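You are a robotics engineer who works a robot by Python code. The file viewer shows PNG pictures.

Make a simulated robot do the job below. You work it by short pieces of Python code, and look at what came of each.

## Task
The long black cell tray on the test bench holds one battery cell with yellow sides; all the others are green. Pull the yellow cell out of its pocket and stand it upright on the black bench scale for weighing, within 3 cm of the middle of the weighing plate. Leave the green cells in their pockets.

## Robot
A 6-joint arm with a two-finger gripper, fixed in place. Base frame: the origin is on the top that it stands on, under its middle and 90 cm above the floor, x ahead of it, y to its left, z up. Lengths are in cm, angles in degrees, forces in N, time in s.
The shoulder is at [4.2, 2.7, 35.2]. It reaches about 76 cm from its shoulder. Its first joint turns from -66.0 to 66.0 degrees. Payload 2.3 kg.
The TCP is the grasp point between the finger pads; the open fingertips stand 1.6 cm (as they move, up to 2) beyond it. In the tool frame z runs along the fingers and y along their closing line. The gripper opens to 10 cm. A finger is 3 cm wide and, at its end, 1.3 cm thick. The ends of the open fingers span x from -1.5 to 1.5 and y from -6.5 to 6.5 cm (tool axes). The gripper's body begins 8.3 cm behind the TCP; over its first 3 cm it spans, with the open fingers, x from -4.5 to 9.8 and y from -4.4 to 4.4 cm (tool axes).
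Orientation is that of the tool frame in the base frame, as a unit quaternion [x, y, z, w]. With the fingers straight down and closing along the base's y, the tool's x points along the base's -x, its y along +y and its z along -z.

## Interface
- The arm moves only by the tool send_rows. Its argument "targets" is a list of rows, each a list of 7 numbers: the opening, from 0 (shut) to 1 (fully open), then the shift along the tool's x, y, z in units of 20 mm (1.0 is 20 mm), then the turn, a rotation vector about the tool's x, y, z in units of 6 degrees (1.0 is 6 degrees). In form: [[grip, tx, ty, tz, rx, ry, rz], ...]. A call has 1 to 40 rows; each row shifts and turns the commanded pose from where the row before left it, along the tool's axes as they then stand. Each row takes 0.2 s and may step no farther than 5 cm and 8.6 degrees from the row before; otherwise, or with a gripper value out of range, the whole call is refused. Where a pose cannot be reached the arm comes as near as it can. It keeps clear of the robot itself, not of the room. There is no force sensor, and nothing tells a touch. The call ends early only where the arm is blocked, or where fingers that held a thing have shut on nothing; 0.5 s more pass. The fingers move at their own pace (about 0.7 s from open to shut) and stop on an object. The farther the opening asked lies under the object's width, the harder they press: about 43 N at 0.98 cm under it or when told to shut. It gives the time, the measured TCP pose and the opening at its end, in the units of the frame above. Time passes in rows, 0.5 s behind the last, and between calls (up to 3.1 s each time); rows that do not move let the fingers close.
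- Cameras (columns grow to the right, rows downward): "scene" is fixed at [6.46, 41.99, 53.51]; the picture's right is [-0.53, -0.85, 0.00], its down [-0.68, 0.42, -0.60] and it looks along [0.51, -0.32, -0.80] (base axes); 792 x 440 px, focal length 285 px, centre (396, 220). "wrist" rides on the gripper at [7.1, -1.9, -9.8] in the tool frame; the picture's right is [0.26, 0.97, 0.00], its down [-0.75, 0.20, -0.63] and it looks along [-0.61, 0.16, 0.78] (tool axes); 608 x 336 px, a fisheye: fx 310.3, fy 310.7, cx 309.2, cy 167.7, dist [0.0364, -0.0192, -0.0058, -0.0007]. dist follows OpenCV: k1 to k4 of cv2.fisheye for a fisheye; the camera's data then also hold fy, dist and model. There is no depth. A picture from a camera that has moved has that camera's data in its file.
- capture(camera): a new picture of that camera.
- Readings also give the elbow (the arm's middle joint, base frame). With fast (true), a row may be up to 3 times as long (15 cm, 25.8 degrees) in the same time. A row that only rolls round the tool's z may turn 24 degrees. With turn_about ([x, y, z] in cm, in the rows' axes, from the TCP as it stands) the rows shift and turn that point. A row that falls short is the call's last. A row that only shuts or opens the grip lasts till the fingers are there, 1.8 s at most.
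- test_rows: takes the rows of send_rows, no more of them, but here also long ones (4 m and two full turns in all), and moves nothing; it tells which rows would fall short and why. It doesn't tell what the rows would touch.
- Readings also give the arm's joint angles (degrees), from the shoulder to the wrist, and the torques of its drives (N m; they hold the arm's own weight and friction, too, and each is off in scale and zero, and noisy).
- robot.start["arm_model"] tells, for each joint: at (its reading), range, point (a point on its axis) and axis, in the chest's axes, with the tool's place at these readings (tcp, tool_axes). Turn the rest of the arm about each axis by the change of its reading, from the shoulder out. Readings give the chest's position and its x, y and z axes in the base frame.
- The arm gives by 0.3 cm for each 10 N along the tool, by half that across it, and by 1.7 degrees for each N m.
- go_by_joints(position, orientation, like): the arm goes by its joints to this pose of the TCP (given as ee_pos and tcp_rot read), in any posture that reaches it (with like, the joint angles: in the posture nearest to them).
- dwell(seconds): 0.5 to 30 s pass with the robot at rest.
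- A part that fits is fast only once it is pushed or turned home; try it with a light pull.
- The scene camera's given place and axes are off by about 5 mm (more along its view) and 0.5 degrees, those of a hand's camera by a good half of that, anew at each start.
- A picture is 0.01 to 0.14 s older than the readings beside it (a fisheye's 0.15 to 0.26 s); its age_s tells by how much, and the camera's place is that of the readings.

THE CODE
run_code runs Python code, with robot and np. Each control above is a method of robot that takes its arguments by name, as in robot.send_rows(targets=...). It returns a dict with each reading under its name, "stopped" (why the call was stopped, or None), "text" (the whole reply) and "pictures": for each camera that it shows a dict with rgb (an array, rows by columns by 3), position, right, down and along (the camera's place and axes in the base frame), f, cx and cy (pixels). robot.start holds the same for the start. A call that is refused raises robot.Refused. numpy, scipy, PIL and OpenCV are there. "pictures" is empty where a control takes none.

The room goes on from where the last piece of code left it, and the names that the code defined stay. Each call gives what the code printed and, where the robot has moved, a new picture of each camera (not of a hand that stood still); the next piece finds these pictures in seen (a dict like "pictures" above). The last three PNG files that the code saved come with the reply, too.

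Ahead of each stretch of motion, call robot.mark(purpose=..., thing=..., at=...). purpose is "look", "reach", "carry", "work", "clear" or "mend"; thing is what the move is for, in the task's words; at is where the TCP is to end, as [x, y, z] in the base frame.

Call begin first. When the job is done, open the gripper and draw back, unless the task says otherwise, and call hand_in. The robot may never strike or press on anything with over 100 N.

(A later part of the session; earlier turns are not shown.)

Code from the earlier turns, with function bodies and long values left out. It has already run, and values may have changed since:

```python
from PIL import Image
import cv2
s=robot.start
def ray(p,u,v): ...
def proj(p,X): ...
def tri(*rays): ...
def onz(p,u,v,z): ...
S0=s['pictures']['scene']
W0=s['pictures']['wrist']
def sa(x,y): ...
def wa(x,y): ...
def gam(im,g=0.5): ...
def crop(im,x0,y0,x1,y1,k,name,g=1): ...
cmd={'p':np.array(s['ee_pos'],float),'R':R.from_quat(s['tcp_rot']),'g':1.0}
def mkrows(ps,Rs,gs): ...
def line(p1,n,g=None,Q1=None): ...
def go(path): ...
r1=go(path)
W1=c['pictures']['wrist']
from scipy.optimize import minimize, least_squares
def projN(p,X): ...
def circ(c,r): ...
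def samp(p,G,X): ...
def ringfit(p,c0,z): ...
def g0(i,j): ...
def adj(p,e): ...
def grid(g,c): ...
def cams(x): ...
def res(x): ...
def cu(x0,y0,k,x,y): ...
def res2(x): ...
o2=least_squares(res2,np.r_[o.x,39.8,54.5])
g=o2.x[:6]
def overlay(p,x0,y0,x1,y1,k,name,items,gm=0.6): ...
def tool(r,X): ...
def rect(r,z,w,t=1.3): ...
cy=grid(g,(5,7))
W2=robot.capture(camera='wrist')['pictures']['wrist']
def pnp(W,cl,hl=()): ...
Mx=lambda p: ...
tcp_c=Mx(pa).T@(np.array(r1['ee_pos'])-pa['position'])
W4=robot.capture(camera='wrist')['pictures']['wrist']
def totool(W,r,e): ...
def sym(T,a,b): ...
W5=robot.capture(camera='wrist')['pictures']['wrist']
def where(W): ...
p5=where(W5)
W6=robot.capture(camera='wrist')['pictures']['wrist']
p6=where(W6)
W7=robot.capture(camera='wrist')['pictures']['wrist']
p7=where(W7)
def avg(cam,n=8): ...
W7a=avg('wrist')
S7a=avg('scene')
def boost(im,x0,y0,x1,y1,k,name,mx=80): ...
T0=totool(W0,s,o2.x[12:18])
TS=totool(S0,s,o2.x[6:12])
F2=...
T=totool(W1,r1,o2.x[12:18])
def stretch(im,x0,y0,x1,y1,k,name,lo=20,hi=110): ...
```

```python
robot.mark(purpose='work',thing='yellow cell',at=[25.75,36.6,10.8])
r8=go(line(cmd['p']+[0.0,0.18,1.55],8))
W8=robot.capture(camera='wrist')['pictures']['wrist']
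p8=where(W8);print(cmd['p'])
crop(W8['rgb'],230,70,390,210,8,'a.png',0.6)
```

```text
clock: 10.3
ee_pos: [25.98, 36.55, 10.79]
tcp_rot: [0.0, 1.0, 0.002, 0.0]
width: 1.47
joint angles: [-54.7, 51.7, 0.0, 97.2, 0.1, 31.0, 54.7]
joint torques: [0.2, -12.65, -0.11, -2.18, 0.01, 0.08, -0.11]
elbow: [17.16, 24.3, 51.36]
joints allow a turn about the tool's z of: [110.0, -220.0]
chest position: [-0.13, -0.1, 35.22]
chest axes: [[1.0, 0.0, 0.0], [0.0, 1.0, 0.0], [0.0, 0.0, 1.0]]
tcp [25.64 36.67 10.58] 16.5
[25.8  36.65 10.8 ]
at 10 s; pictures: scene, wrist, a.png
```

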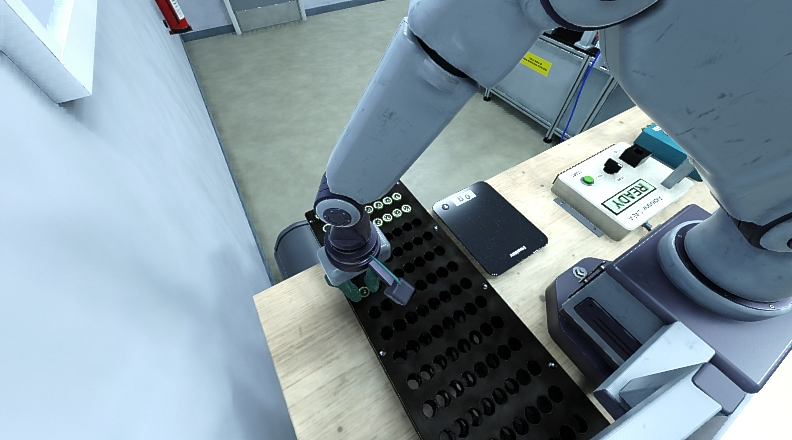

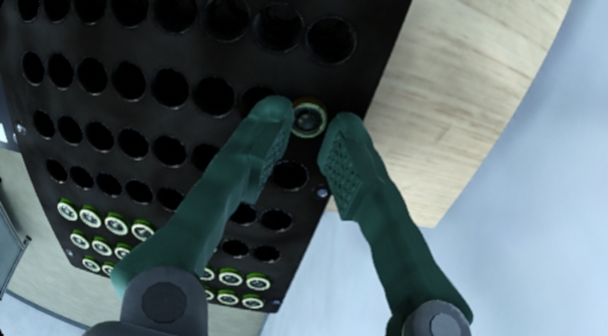

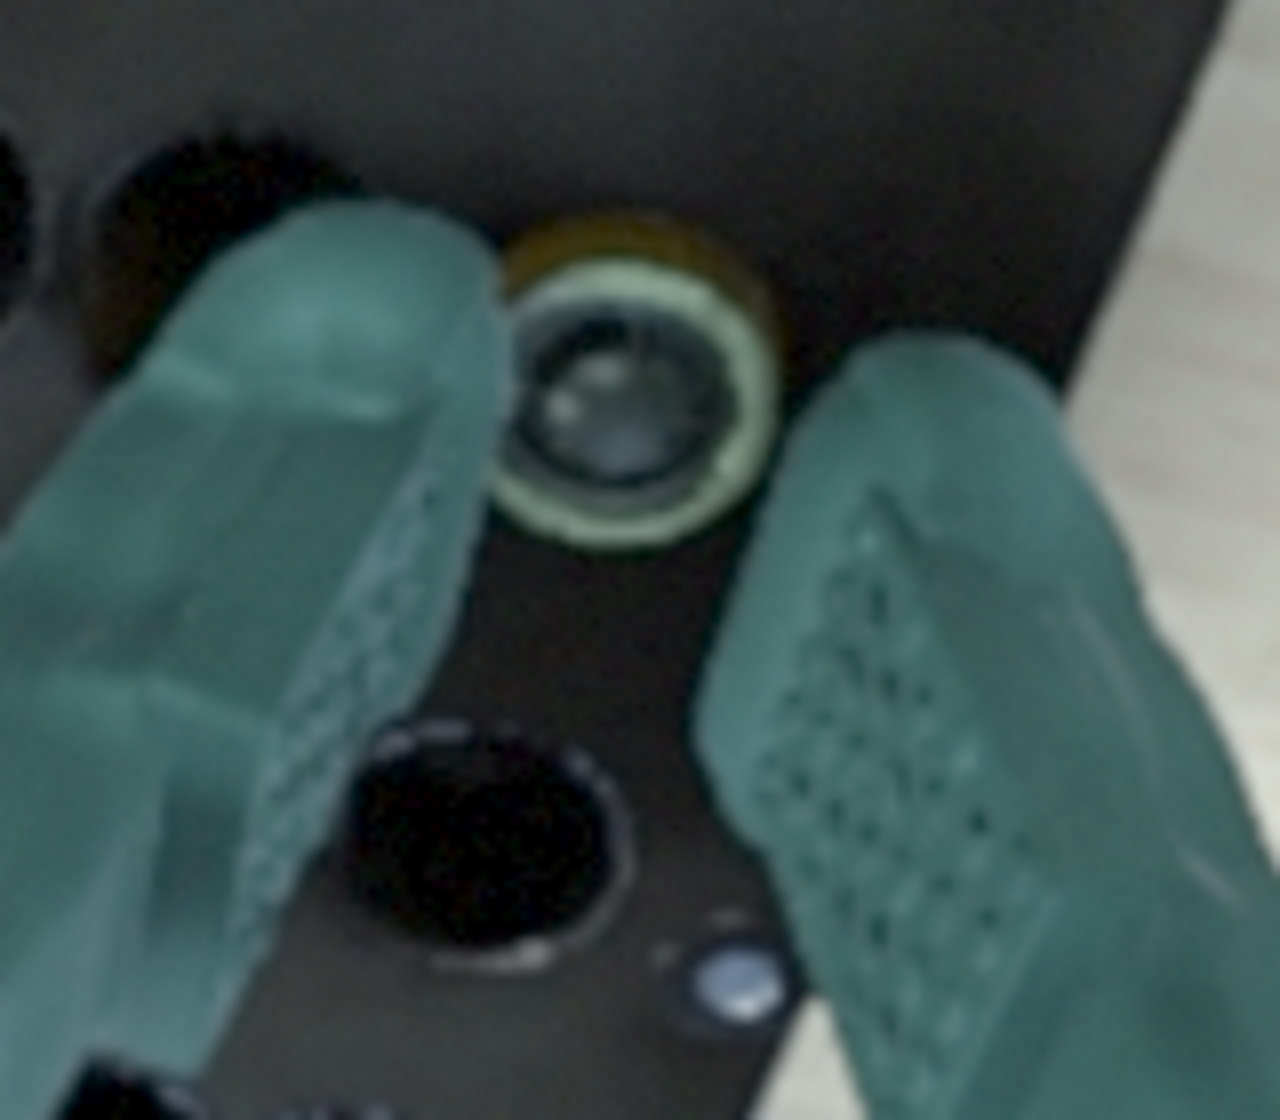

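```python
lin=lambda im:(im.astype(float)/255)**2.2
for W,p in ((W1,where(W1)),(W5,p5)):
    q,_=ringfit(p,cy[:2],cy[2]);G=lin(W['rgb']).mean(2);rs=np.arange(.55,1.15,.025)
    pr=np.array([samp(p,G,circ([*q,cy[2]],r)).mean() for r in rs]);print(q.round(2),dict(zip(rs.round(3).tolist(),(pr/pr.max()).round(2).tolist())))
# side view of the green cells
W8a=avg('wrist');p8a=dict(p8);p8a['rgb']=W8a['rgb']
it=[]
for c in((1,7),):
    X=grid(g,c);it+=[(circ(X,.93)[::2],(255,0,0)),(circ(X-[0,0,.4],.93)[18:54:2],(255,0,255))]
for c in((2,7),):
    X=grid(g,c);it+=[(circ(X-[0,0,.4],1.08)[::2],(0,255,255))]
overlay(p8a,215,240,285,305,18,'a.png',it,0.45)
```

```text
tcp [25.7  36.51 12.53] 16.5
[25.57 36.5 ] {0.55: 0.02, 0.575: 0.03, 0.6: 0.04, 0.625: 0.05, 0.65: 0.06, 0.675: 0.09, 0.7: 0.16, 0.725: 0.29, 0.75: 0.47, 0.775: 0.68, 0.8: 0.88, 0.825: 1.0, 0.85: 1.0, 0.875: 0.89, 0.9: 0.69, 0.925: 0.46, 0.95: 0.27, 0.975: 0.13, 1.0: 0.06, 1.025: 0.03, 1.05: 0.02, 1.075: 0.01, 1.1: 0.01, 1.125: 0.01}
[25.59 36.51] {0.55: 0.04, 0.575: 0.06, 0.6: 0.09, 0.625: 0.12, 0.65: 0.15, 0.675: 0.18, 0.7: 0.23, 0.725: 0.35, 0.75: 0.52, 0.775: 0.74, 0.8: 0.92, 0.825: 1.0, 0.85: 0.95, 0.875: 0.8, 0.9: 0.57, 0.925: 0.34, 0.95: 0.18, 0.975: 0.07, 1.0: 0.03, 1.025: 0.01, 1.05: 0.01, 1.075: 0.01, 1.1: 0.01, 1.125: 0.01}
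at 10 s; pictures: a.png
```

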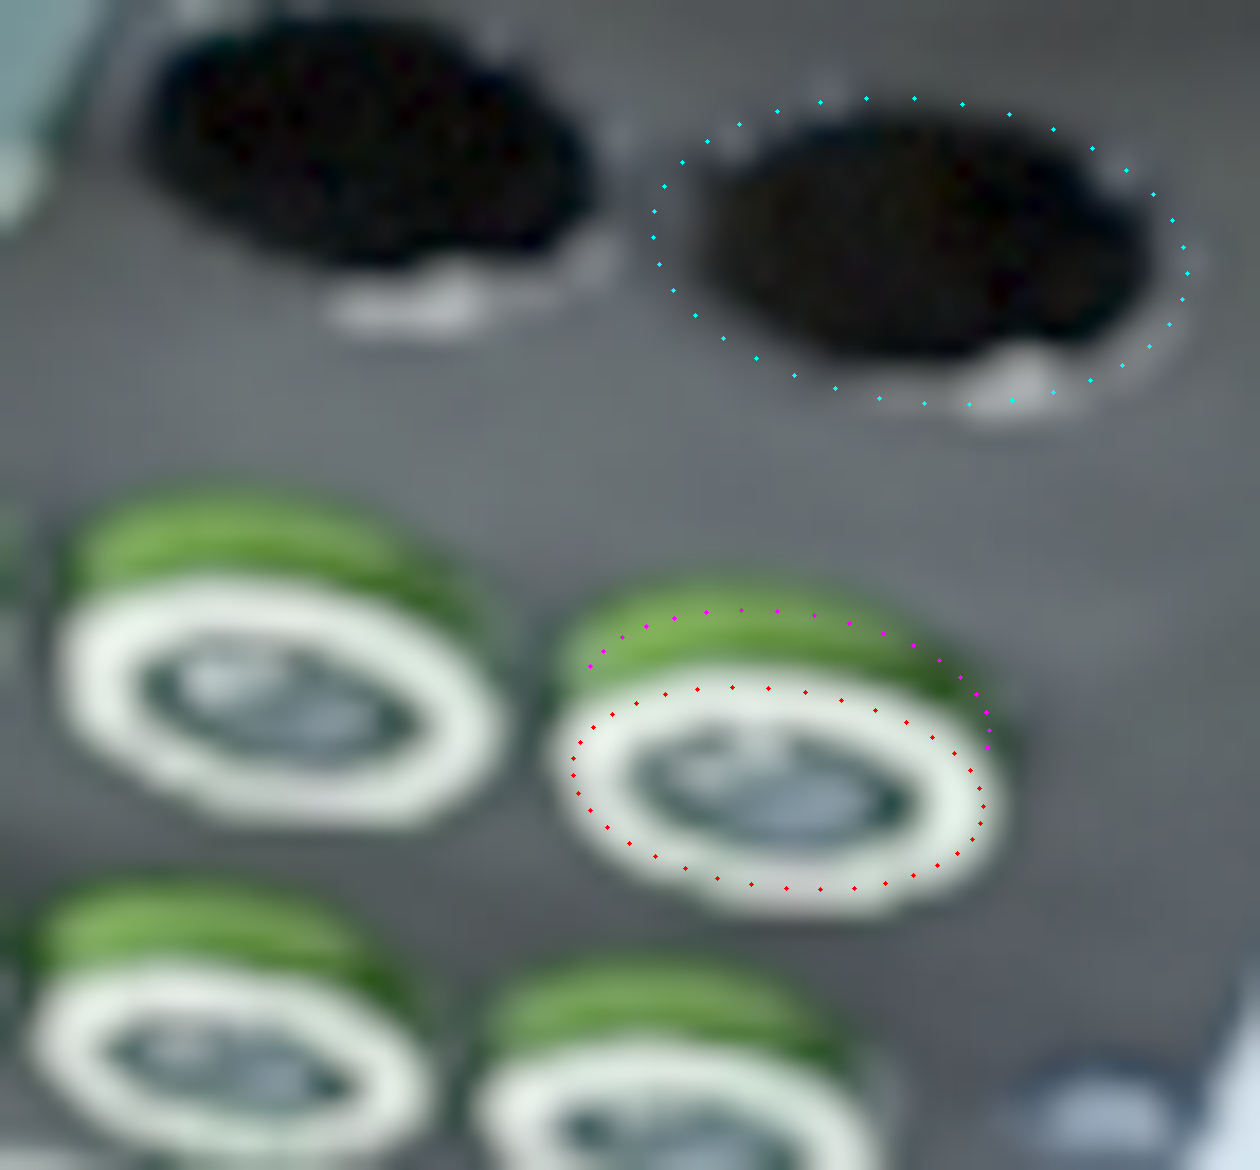

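```python
robot.mark(purpose='mend',thing='yellow cell',at=[25.8,36.6,9.7])
r9=go(line([25.82,36.62,9.35],6,0.195))
W9=robot.capture(camera='wrist')['pictures']['wrist'];p9=where(W9)
crop(W9['rgb'],230,70,390,210,8,'a.png',0.6)
r10=go(([cmd['p']],[cmd['R']],[0.163]))
W10=robot.capture(camera='wrist')['pictures']['wrist'];p10=where(W10)
crop(W10['rgb'],230,70,390,210,8,'b.png',0.6)
```

```text
clock: 11.7
ee_pos: [25.83, 36.41, 9.79]
tcp_rot: [0.0, 1.0, 0.002, 0.0]
width: 1.96
joint angles: [-54.7, 53.2, 0.0, 97.2, 0.2, 29.4, 54.5]
joint torques: [0.03, -6.4, -0.15, -2.85, 0.05, -1.43, -0.08]
elbow: [17.77, 24.4, 50.69]
joints allow a turn about the tool's z of: [110.0, -220.0]
chest position: [-0.13, -0.1, 35.22]
chest axes: [[1.0, 0.0, 0.0001], [0.0, 1.0, 0.0001], [-0.0001, -0.0001, 1.0]]
tcp [25.59 36.57  9.61] 15.2
clock: 12.3
ee_pos: [25.77, 36.62, 9.76]
tcp_rot: [0.0, 1.0, 0.002, 0.0]
width: 1.65
joint angles: [-54.7, 53.4, 0.0, 96.9, 0.3, 29.6, 54.5]
joint torques: [0.49, -7.15, -0.12, -1.81, -0.01, -0.69, -0.13]
elbow: [17.46, 24.76, 50.86]
joints allow a turn about the tool's z of: [110.0, -220.0]
chest position: [-0.13, -0.1, 35.22]
chest axes: [[1.0, 0.0, 0.0001], [0.0, 1.0, 0.0001], [-0.0001, -0.0001, 1.0]]
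tcp [25.61 36.67  9.6 ] 17.3
at 12 s; pictures: scene, wrist, a.png, b.png
```

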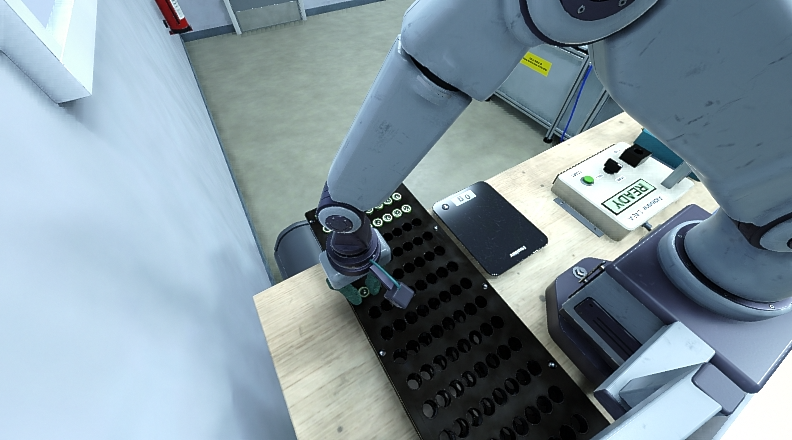

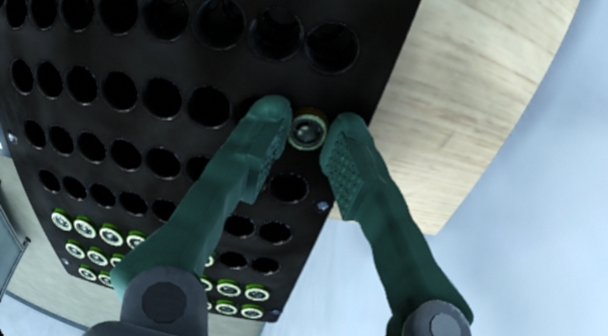

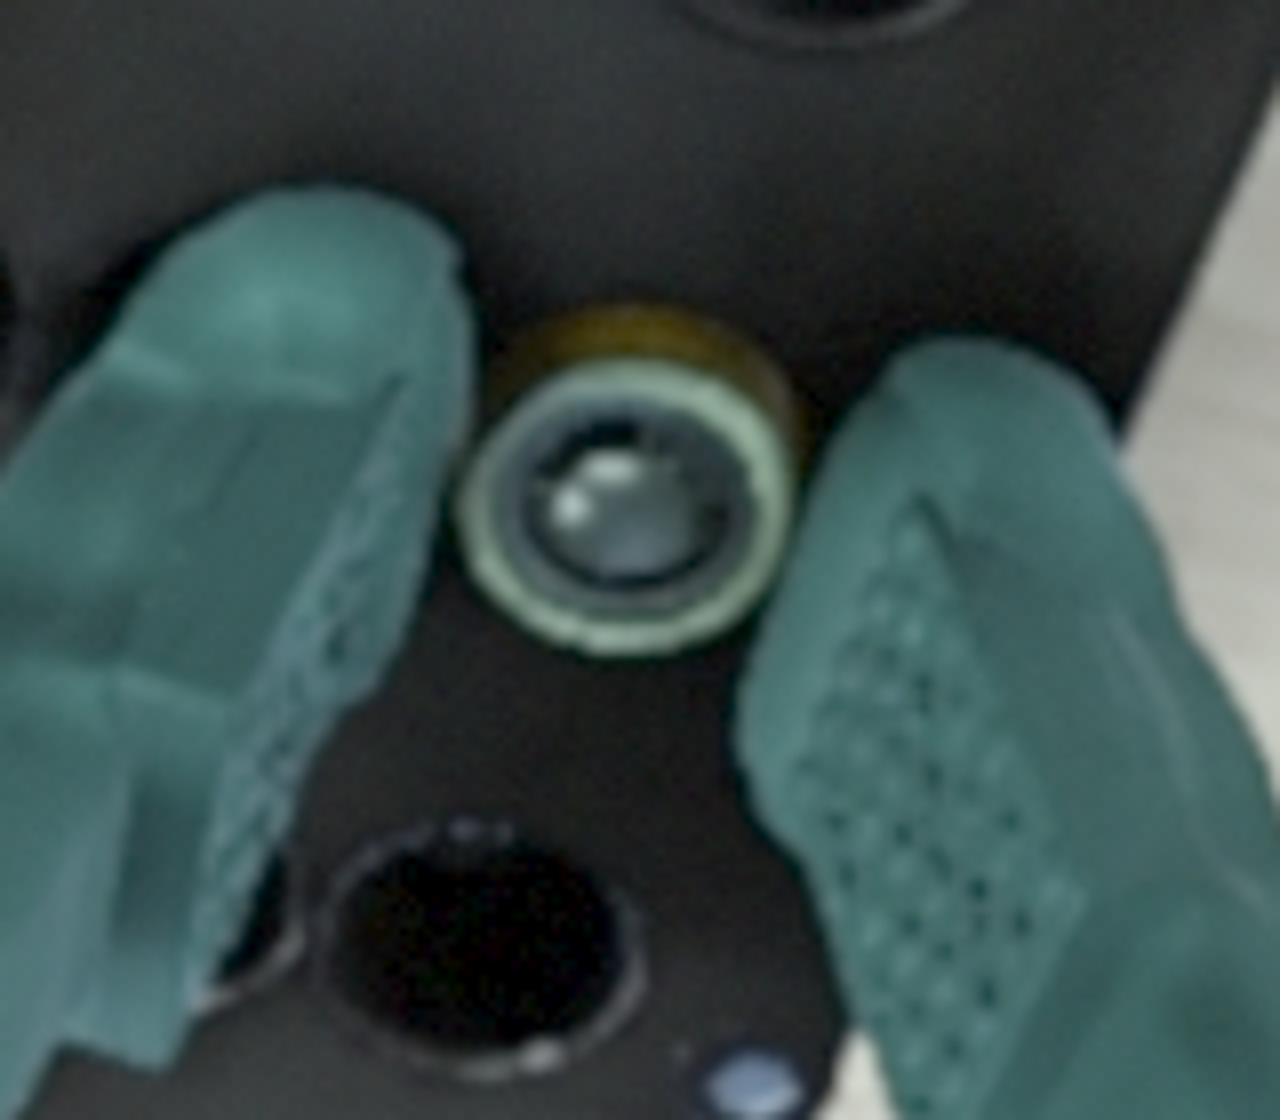

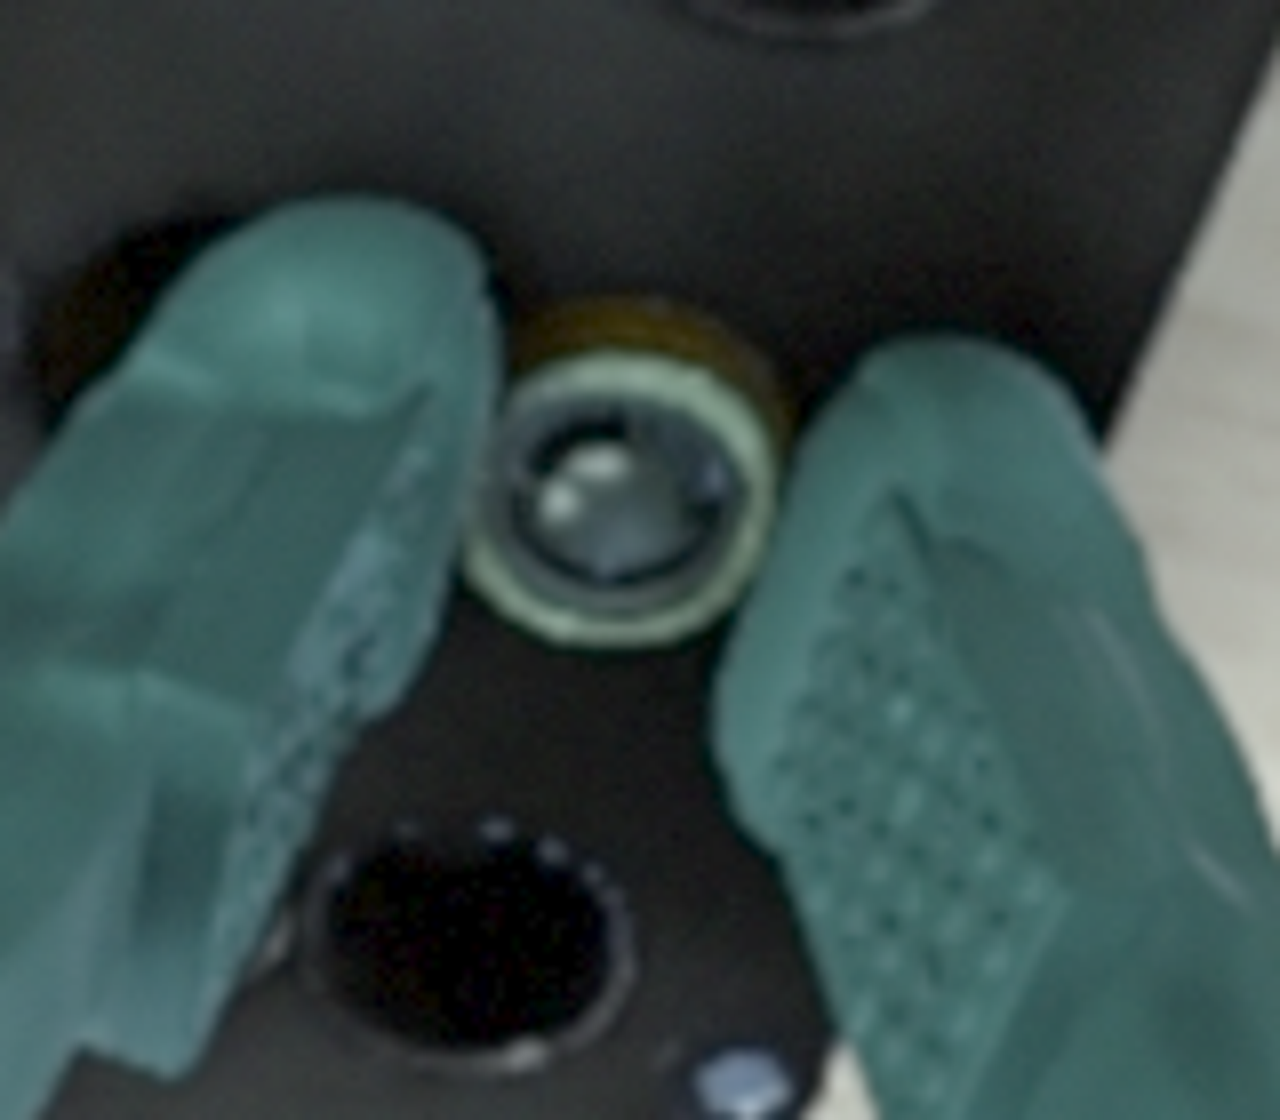

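```python
T=totool(W1,r1,o2.x[12:18]);T['position']=np.array([7.04,-1.82,-10.23])
def fangle(W,ref=W8a):
    # turn of each finger about its hinge against the reference picture
    out=[]
    Gr=cv2.GaussianBlur(np.float32(ref['rgb'][...,1])-np.float32(ref['rgb'][...,0]),(0,0),.8);Gw=cv2.GaussianBlur(np.float32(W['rgb'][...,1])-np.float32(W['rgb'][...,0]),(0,0),.8)
    for sg in(-1,1):
        yy,zz=np.meshgrid(np.arange(.6,3.8,.04),np.arange(-3.5,-.2,.05))
        def pts(a):
            dy,dz=yy.ravel()-3.2,zz.ravel()+7.65
            return np.stack([np.full(dy.size,.2),sg*(3.2+dy*np.cos(a)+dz*np.sin(a)),-7.65+dz*np.cos(a)-dy*np.sin(a)],1)
        a0=np.clip(samp(T,Gr,pts(0)),4,16)
        As=np.arange(-.1,.17,.0005);sc=[np.corrcoef(a0,np.clip(samp(T,Gw,pts(a)),4,16))[0,1] for a in As]
        out.append(As[np.argmax(sc)]*8.9)
    return np.round(out,3),round(sum(out),3)
for n,W,gg,w in (('1',W1,4.0,4.05),('2',W2,3.0,3.03),('5',W5,2.7,2.69),('6',W6,1.73,1.75),('7',W7,1.41,1.24),('8',W8,1.41,1.47),('9',W9,1.95,1.96),('10',W10,1.63,1.65),('4',W4,0,0)):
    print(n,gg,w,fangle(W))
```

```text
1 4.0 4.05 (array([1.331, 1.326]), np.float64(2.657))
2 3.0 3.03 (array([0.801, 0.801]), np.float64(1.602))
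5 2.7 2.69 (array([0.627, 0.627]), np.float64(1.255))
6 1.73 1.75 (array([0.142, 0.151]), np.float64(0.294))
7 1.41 1.24 (array([-0.089, -0.076]), np.float64(-0.165))
8 1.41 1.47 (array([0., 0.]), np.float64(0.0))
9 1.95 1.96 (array([0.249, 0.249]), np.float64(0.498))
10 1.63 1.65 (array([0.093, 0.102]), np.float64(0.196))
4 0 0 (array([-0.814, -0.828]), np.float64(-1.642))
at 12 s; pictures: none, as the robot has not moved
```

```python
r11=go(([cmd['p']]*2,[cmd['R']]*2,[0.196,0.152]))
W11=robot.capture(camera='wrist')['pictures']['wrist'];p11=where(W11)
def dev(W): a=fangle(W);print('gap',a,'dev from free',round(a[1]-1.026*(cmd['g']*10-1.41),3))
dev(W11)
crop(W11['rgb'],230,70,390,210,8,'b.png',0.6)
```

```text
clock: 13.3
ee_pos: [25.81, 36.59, 9.78]
tcp_rot: [0.0, 1.0, 0.003, 0.001]
width: 1.42
joint angles: [-54.7, 53.2, 0.0, 97.0, 0.3, 29.3, 54.5]
joint torques: [0.06, -6.34, -0.11, -1.28, -0.09, -0.23, -0.06]
elbow: [17.35, 24.96, 51.04]
joints allow a turn about the tool's z of: [110.0, -220.0]
chest position: [-0.13, -0.1, 35.22]
chest axes: [[1.0, 0.0, 0.0001], [0.0, 1.0, 0.0001], [-0.0001, -0.0001, 1.0]]
tcp [25.68 36.69  9.67] 18.6
gap (array([-0.031, -0.013]), np.float64(-0.044)) dev from free -0.157
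at 13 s; pictures: scene, wrist, b.png
```

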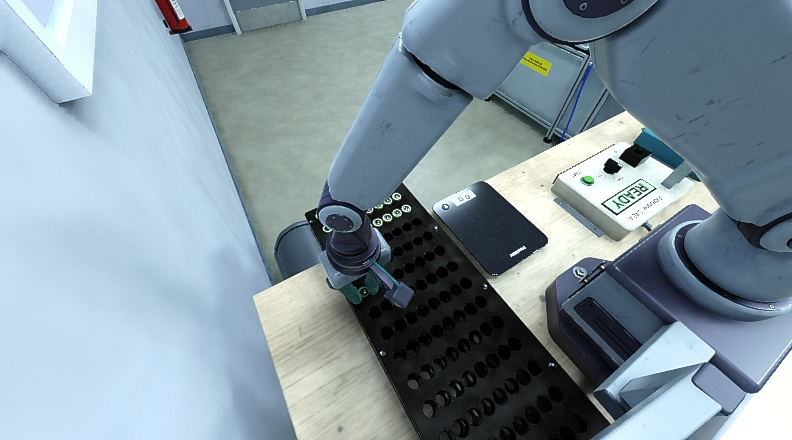

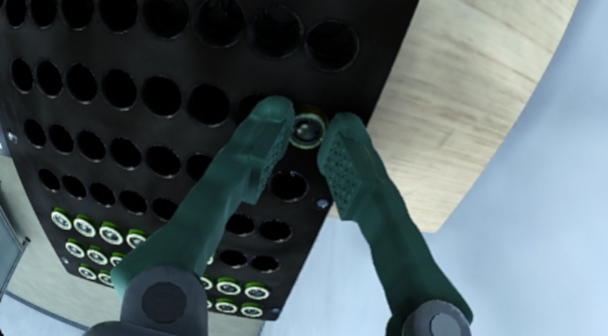

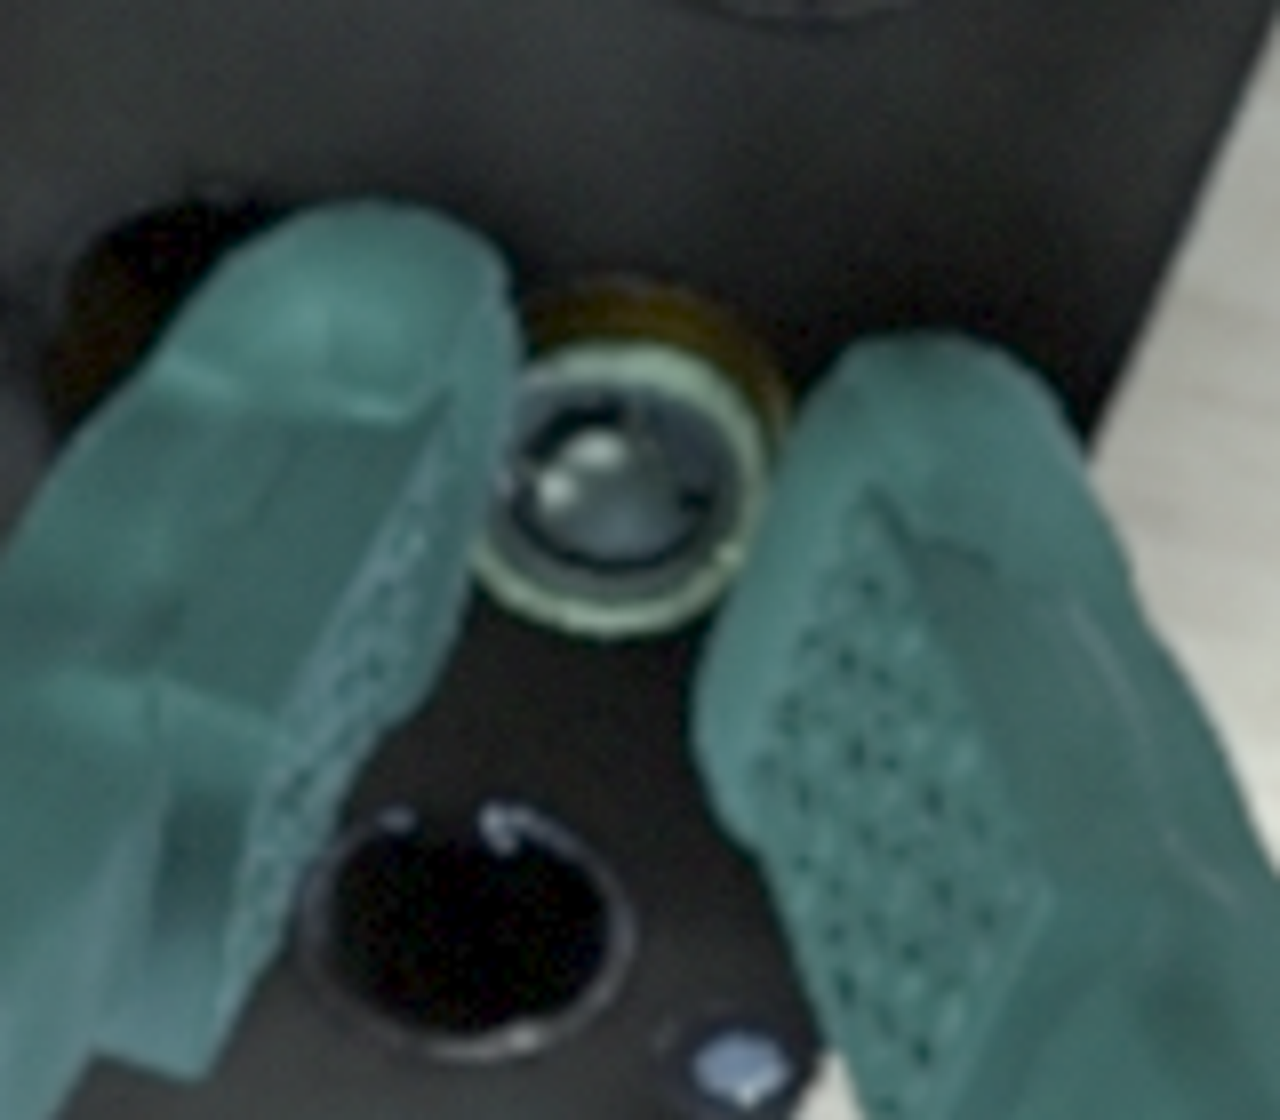

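```python
r12=robot.dwell(seconds=1.5);print(r12['text'])
W12=avg('wrist',4);p12=where(W12);dev(W12)
W12b=avg('wrist',4);p12=where(W12b);dev(W12b)
```

```text
clock: 14.8
ee_pos: [25.82, 36.58, 9.78]
tcp_rot: [0.0, 1.0, 0.002, 0.001]
width: 1.49
joint angles: [-54.7, 53.2, 0.0, 97.0, 0.2, 29.4, 54.6]
joint torques: [0.12, -6.49, -0.14, -1.18, 0.07, -0.33, -0.1]
elbow: [17.35, 24.96, 51.04]
chest position: [-0.13, -0.1, 35.22]
chest axes: [[1.0, 0.0, 0.0001], [0.0, 1.0, 0.0001], [-0.0001, -0.0001, 1.0]]
tcp [25.67 36.68  9.68] 16.6
gap (array([-0.018,  0.   ]), np.float64(-0.018)) dev from free -0.131
tcp [25.67 36.68  9.68] 16.8
gap (array([-0.018,  0.   ]), np.float64(-0.018)) dev from free -0.131
at 15 s; pictures: scene, wrist
```

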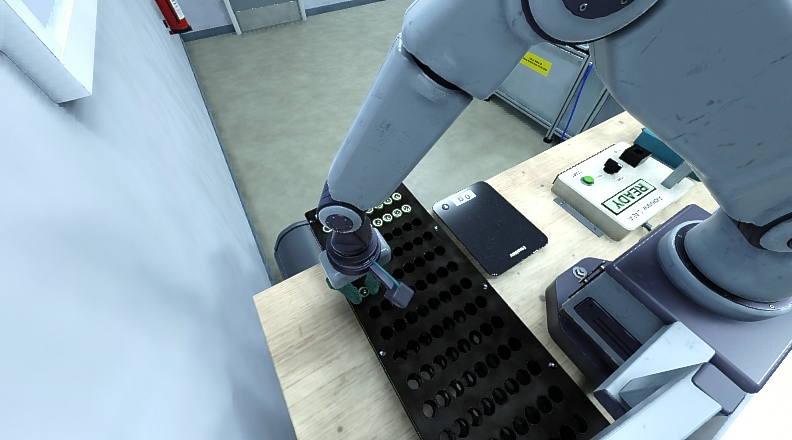

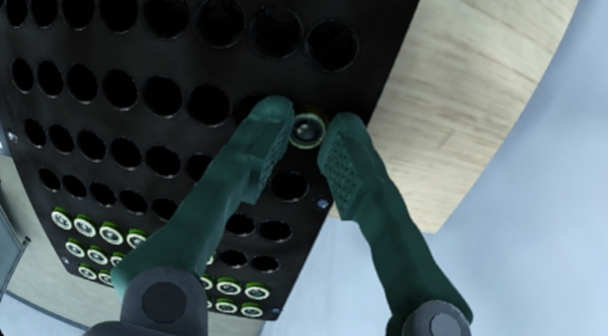

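```python
robot.mark(purpose='mend',thing='yellow cell',at=[25.8,36.6,9.7])
y=36.62
ps=[[25.8,y,9.9],[25.3,y,10.1],[24.3,y,10.1],[23.65,y,9.95],[23.6,y,9.7],[23.6,y,9.47]]
gs=[.2,.2,.2,.2,.143,.143]
xs=np.linspace(23.6,25.75,11)[1:]
ps+=[[x,y,9.45] for x in xs];gs+=[.143]*len(xs)
r13=go(([np.array(p) for p in ps],[cmd['R']]*len(ps),gs))
W13=avg('wrist',3);p13=where(W13);dev(W13);print(ringfit(p13,cy[:2],cy[2]))
crop(W13['rgb'],230,70,390,210,8,'b.png',0.6)
```

```text
clock: 18.9
ee_pos: [25.41, 36.61, 9.94]
tcp_rot: [0.0, 1.0, 0.0, 0.001]
width: 1.49
joint angles: [-55.2, 52.9, 0.0, 97.4, 0.0, 29.6, 55.3]
joint torques: [0.03, -10.83, -0.16, -2.02, -0.07, -0.12, -0.06]
elbow: [17.06, 24.79, 51.07]
joints allow a turn about the tool's z of: [110.0, -220.0]
chest position: [-0.13, -0.1, 35.22]
chest axes: [[1.0, 0.0, 0.0], [0.0, 1.0, 0.0], [0.0, 0.0, 1.0]]
stopped in row 16: the held thing left the tool; the commanded pose is now the measured one
tcp [25.24 36.74  9.79] 16.9
gap (array([-0.018, -0.004]), np.float64(-0.022)) dev from free -0.043
(array([25.62116791, 36.41193386]), np.float64(6.552456675365367))
at 19 s; pictures: scene, wrist, b.png
```

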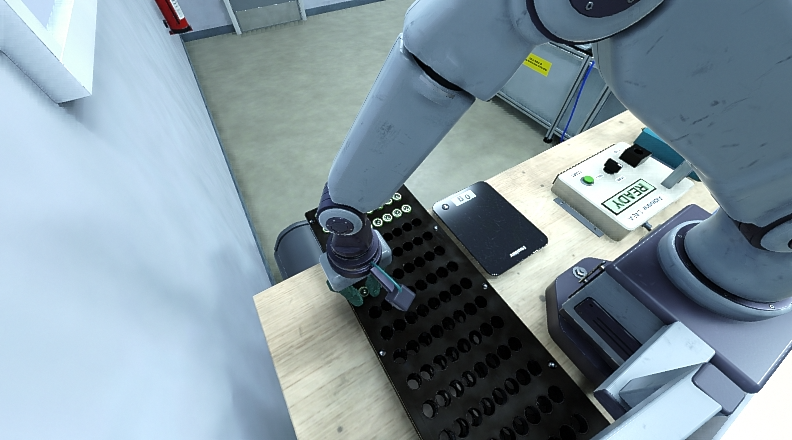

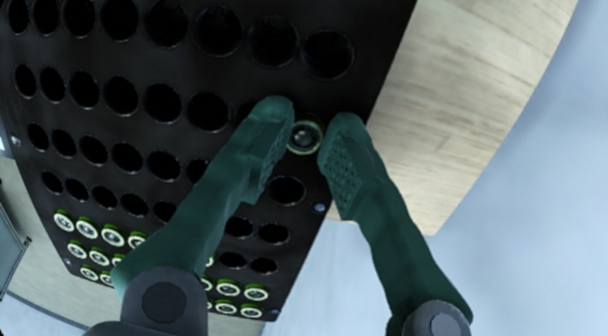

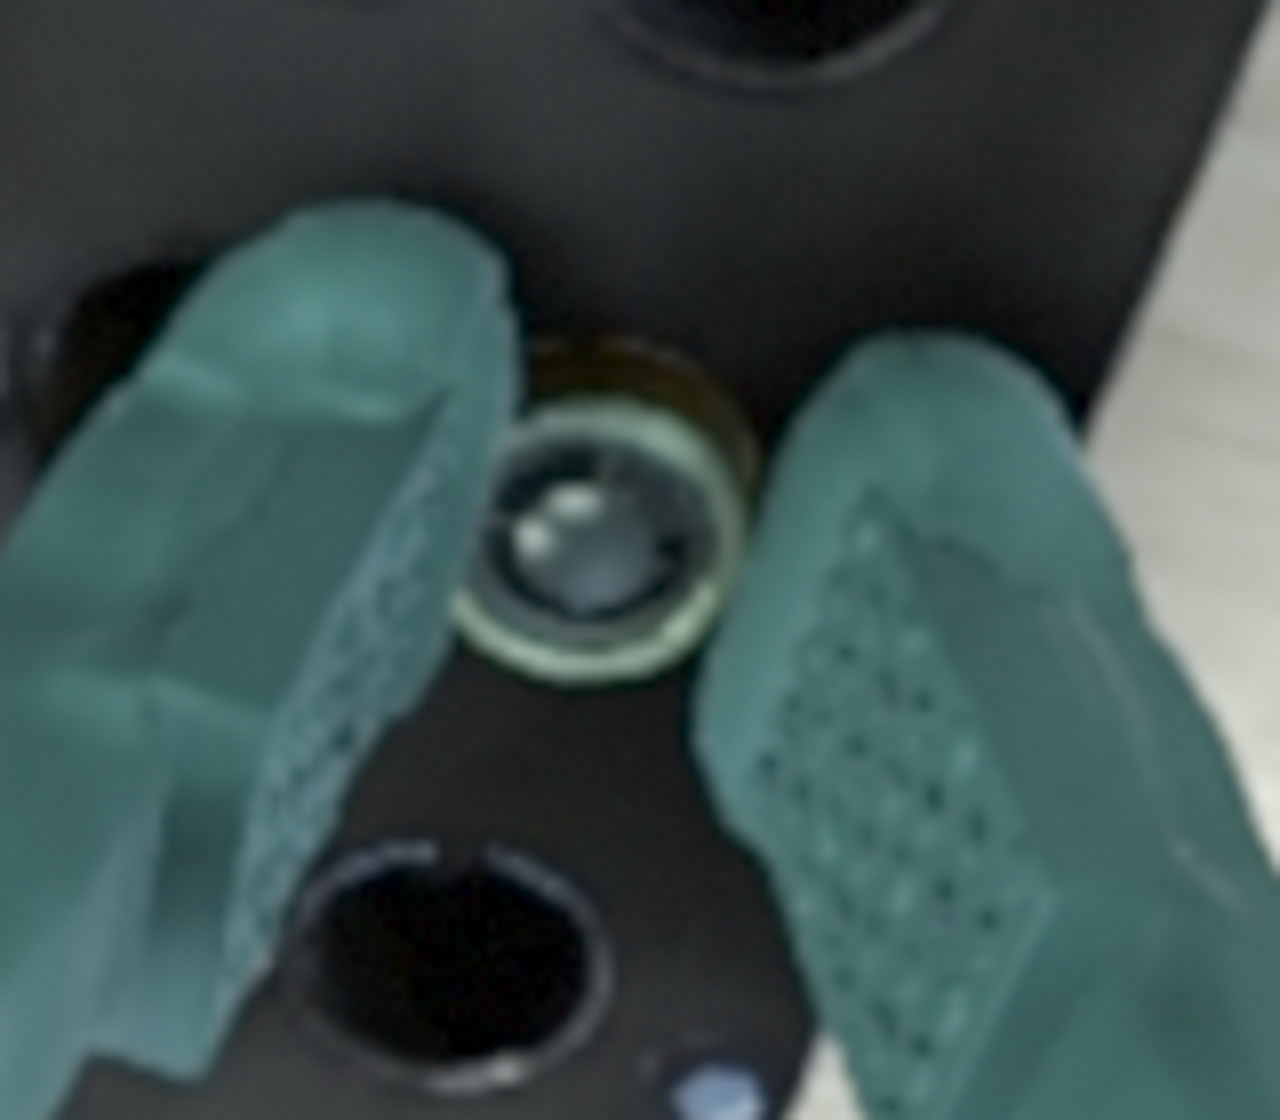

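```python
cmd['p']=np.array([25.42,36.70,9.83])
def state(name=None):
    W=avg('wrist',3);p=where(W);dev(W)
    if name: crop(W['rgb'],240,80,380,200,6,name,0.6)
    return W,p
def go(path):
    rows=mkrows(*path);r=robot.send_rows(targets=rows)
    cmd.update(p=np.array(path[0][-1],float),R=path[1][-1],g=path[2][-1])
    print({k:r[k] for k in('clock','ee_pos','tcp_rot','width','joint angles','joint torques','stopped')});return r
def grip(*gs): return go(([cmd['p']]*len(gs),[cmd['R']]*len(gs),list(gs)))
robot.mark(purpose='mend',thing='yellow cell',at=[25.8,36.55,9.7])
go(line([25.8,36.56,9.35],4,0.193));Wa,pa_=state()
grip(0.161);Wb,pb=state('a.png')
```

```text
{'clock': 20.1, 'ee_pos': [25.5, 36.54, 9.82], 'tcp_rot': [0.0, 1.0, -0.001, -0.002], 'width': 1.93, 'joint angles': [-54.9, 53.2, 0.0, 97.2, 0.4, 29.7, 54.6], 'joint torques': [2.41, -6.16, -0.16, -2.62, -0.77, -1.37, -0.12], 'stopped': None}
tcp [25.27 36.63  9.61] 20.3
gap (array([0.236, 0.245]), np.float64(0.481)) dev from free -0.053
{'clock': 20.7, 'ee_pos': [25.61, 36.49, 9.69], 'tcp_rot': [0.001, 1.0, 0.002, -0.002], 'width': 1.64, 'joint angles': [-54.7, 53.4, 0.0, 96.9, 0.8, 29.8, 54.1], 'joint torques': [1.66, -6.76, -0.11, -1.28, -0.76, -0.29, -0.06], 'stopped': None}
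tcp [25.5  36.68  9.64] 38.6
gap (array([0.089, 0.093]), np.float64(0.182)) dev from free -0.023
at 21 s; pictures: scene, wrist, a.png
```

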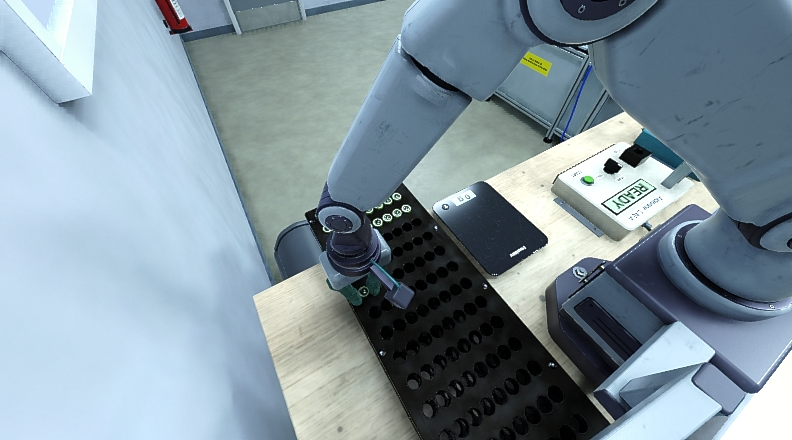

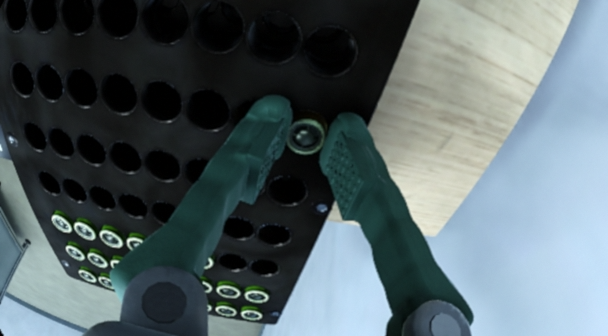

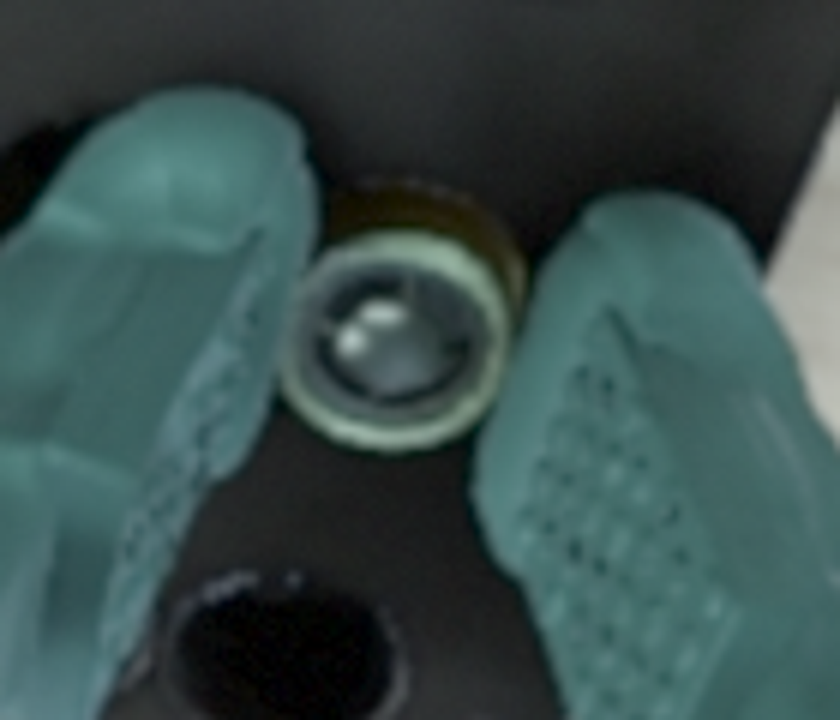

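```python
robot.mark(purpose='work',thing='yellow cell',at=[25.7,36.55,10.3])
go(line(cmd['p']+[-0.1,0.08,0.42],3));Wc,pc=state('a.png')
go(line(cmd['p']+[0,0,0.5],3));Wd,pd=state('b.png')
```

```text
{'clock': 21.4, 'ee_pos': [25.63, 36.47, 9.71], 'tcp_rot': [0.001, 1.0, 0.001, -0.002], 'width': 1.64, 'joint angles': [-54.8, 53.4, 0.0, 96.8, 0.6, 29.9, 54.3], 'joint torques': [0.82, -12.3, -0.18, -2.11, -0.21, 0.14, -0.07], 'stopped': None}
tcp [25.47 36.69  9.58] 17.6
gap (array([0.089, 0.089]), np.float64(0.178)) dev from free -0.027
{'clock': 22.3, 'ee_pos': [25.76, 36.56, 10.22], 'tcp_rot': [0.001, 1.0, 0.0, -0.002], 'width': 1.64, 'joint angles': [-54.8, 52.6, 0.0, 96.9, 0.4, 30.6, 54.5], 'joint torques': [0.12, -12.51, -0.14, -2.22, 0.03, 0.1, -0.11], 'stopped': None}
tcp [25.52 36.64 10.04] 34.3
gap (array([0.085, 0.098]), np.float64(0.182)) dev from free -0.023
at 22 s; pictures: scene, wrist, a.png, b.png
```

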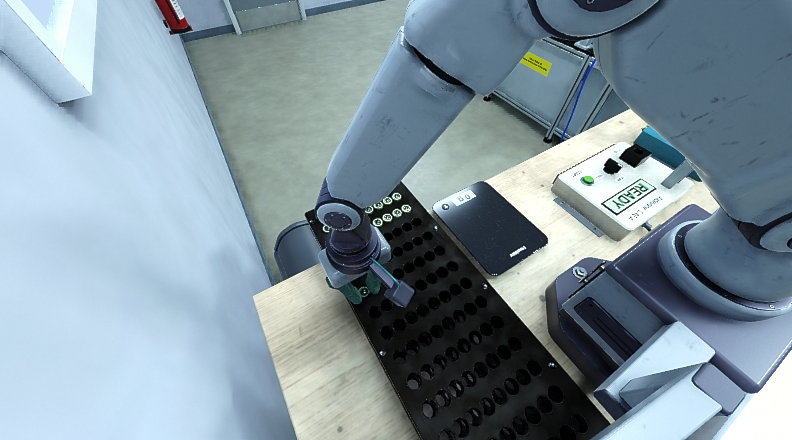

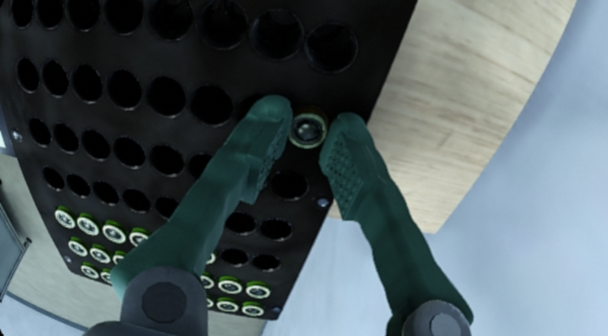

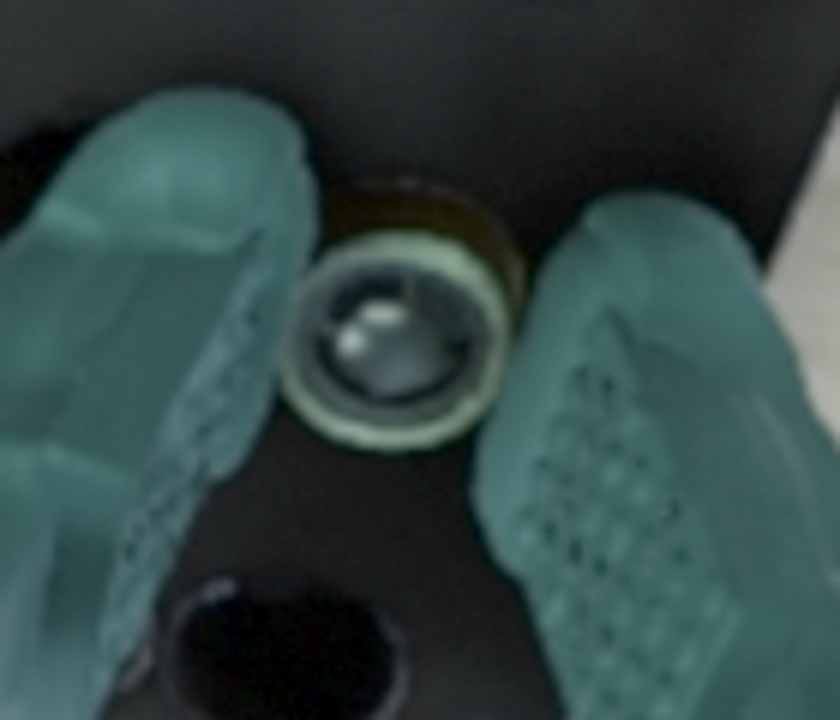

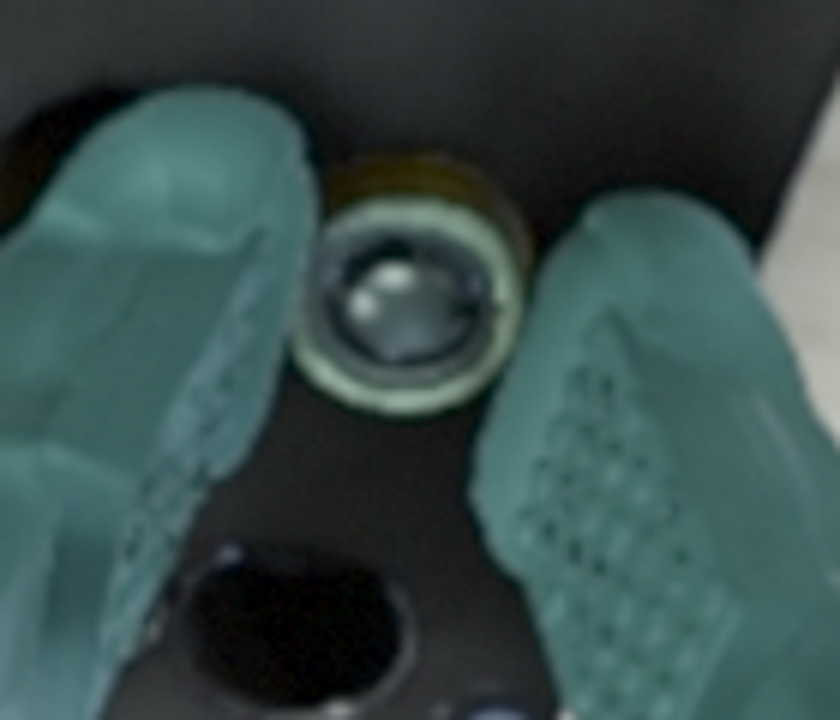

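```python
def hp(W):
    G=np.sqrt(np.clip(W['rgb'].astype(np.float32).mean(2),0,70)+2)
    return cv2.GaussianBlur(G,(0,0),1.0)-cv2.GaussianBlur(G,(0,0),4)
def fmask(W):
    a=W['rgb'].astype(float);m=((a[...,1]-a[...,0])>10)|(a.mean(2)>60)
    return cv2.dilate(m.astype(np.uint8),np.ones((17,17)))>0
xx,yy=np.meshgrid(np.arange(20,39,.06),np.arange(19,38.2,.06));PL=np.stack([xx.ravel(),yy.ravel(),np.full(xx.size,7.84)],1)
def fine(W,p0,Wr=Wc,pr=pc):
    ok=np.ones(len(PL),bool)
    for w_,p_ in((W,p0),(Wr,pr)):
        uv=projN(p_,PL);ins=(uv[:,0]>15)&(uv[:,0]<592)&(uv[:,1]>8)&(uv[:,1]<328);ok&=ins
        ok&=~fmask(w_)[np.clip(uv[:,1].astype(int),0,335),np.clip(uv[:,0].astype(int),0,607)]
    X=PL[ok];a=samp(pr,hp(Wr),X);H=hp(W)
    oo=least_squares(lambda e:samp(adj(p0,e-1),H,X)-a,np.ones(6),diff_step=3e-3,loss='soft_l1',f_scale=.2)
    p=adj(p0,oo.x-1);return p,(p['position']+Mx(p)@tcp_c)
for n,W,p in(('5',W5,p5),('6',W6,p6),('7',W7a,p7),('9',W9,p9),('10',W10,p10),('12',W12,p12),('13',W13,p13),('a',Wa,pa_),('b',Wb,pb),('c',Wc,pc),('d',Wd,pd)):
    print(n,fine(W,p)[1].round(3))
robot.mark(purpose='mend',thing='yellow cell',at=[25.7,36.55,9.75])
go(line(cmd['p']+[0.03,-0.02,-0.48],3));We,pe=state();print(fine(We,pe)[1].round(3))
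```

```text
5 [25.516 36.49   9.663]
6 [25.564 36.643  9.586]
7 [25.589 36.694  9.625]
9 [25.587 36.58   9.608]
10 [25.616 36.668  9.589]
12 [25.68  36.685  9.658]
13 [25.249 36.734  9.781]
a [25.272 36.633  9.615]
b [25.479 36.688  9.577]
c [25.474 36.689  9.578]
d [25.53  36.635  9.964]
{'clock': 23.1, 'ee_pos': [25.7, 36.61, 9.82], 'tcp_rot': [0.001, 1.0, 0.0, -0.002], 'width': 1.64, 'joint angles': [-54.7, 53.1, 0.0, 96.8, 0.5, 30.1, 54.4], 'joint torques': [-0.04, -11.04, -0.18, -1.71, 0.02, -0.05, -0.07], 'stopped': None}
tcp [25.62 36.59  9.82] 36.1
gap (array([0.085, 0.093]), np.float64(0.178)) dev from free -0.027
[25.578 36.605  9.759]
at 23 s; pictures: scene, wrist
```

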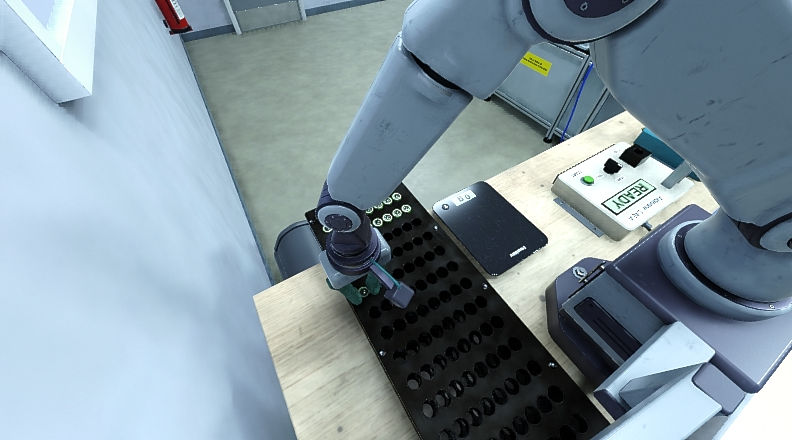

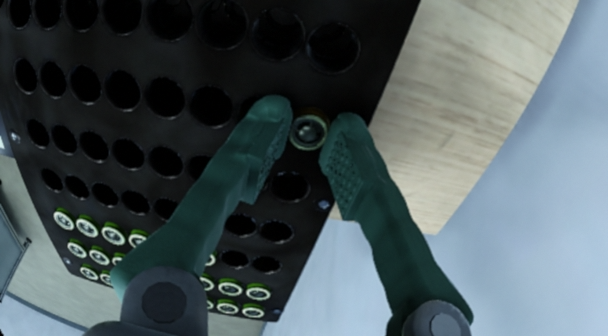

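```python
go(line(cmd['p']+[0,0.04,-0.16],2));Wf,pf=state('a.png');print(fine(Wf,pf)[1].round(3),fine(Wf,pc)[1].round(3))
print(fine(We,pc)[1].round(3))
```

```text
{'clock': 24.0, 'ee_pos': [25.75, 36.61, 9.77], 'tcp_rot': [0.001, 1.0, 0.002, -0.002], 'width': 1.64, 'joint angles': [-54.6, 53.2, 0.0, 96.8, 0.6, 30.0, 54.2], 'joint torques': [0.16, -8.83, -0.15, -1.97, -0.05, -0.04, -0.08], 'stopped': None}
tcp [25.57 36.65  9.7 ] 17.8
gap (array([0.076, 0.08 ]), np.float64(0.156)) dev from free -0.049
[25.575 36.652  9.694] [25.576 36.653  9.696]
[25.581 36.604  9.761]
at 24 s; pictures: scene, wrist, a.png
```

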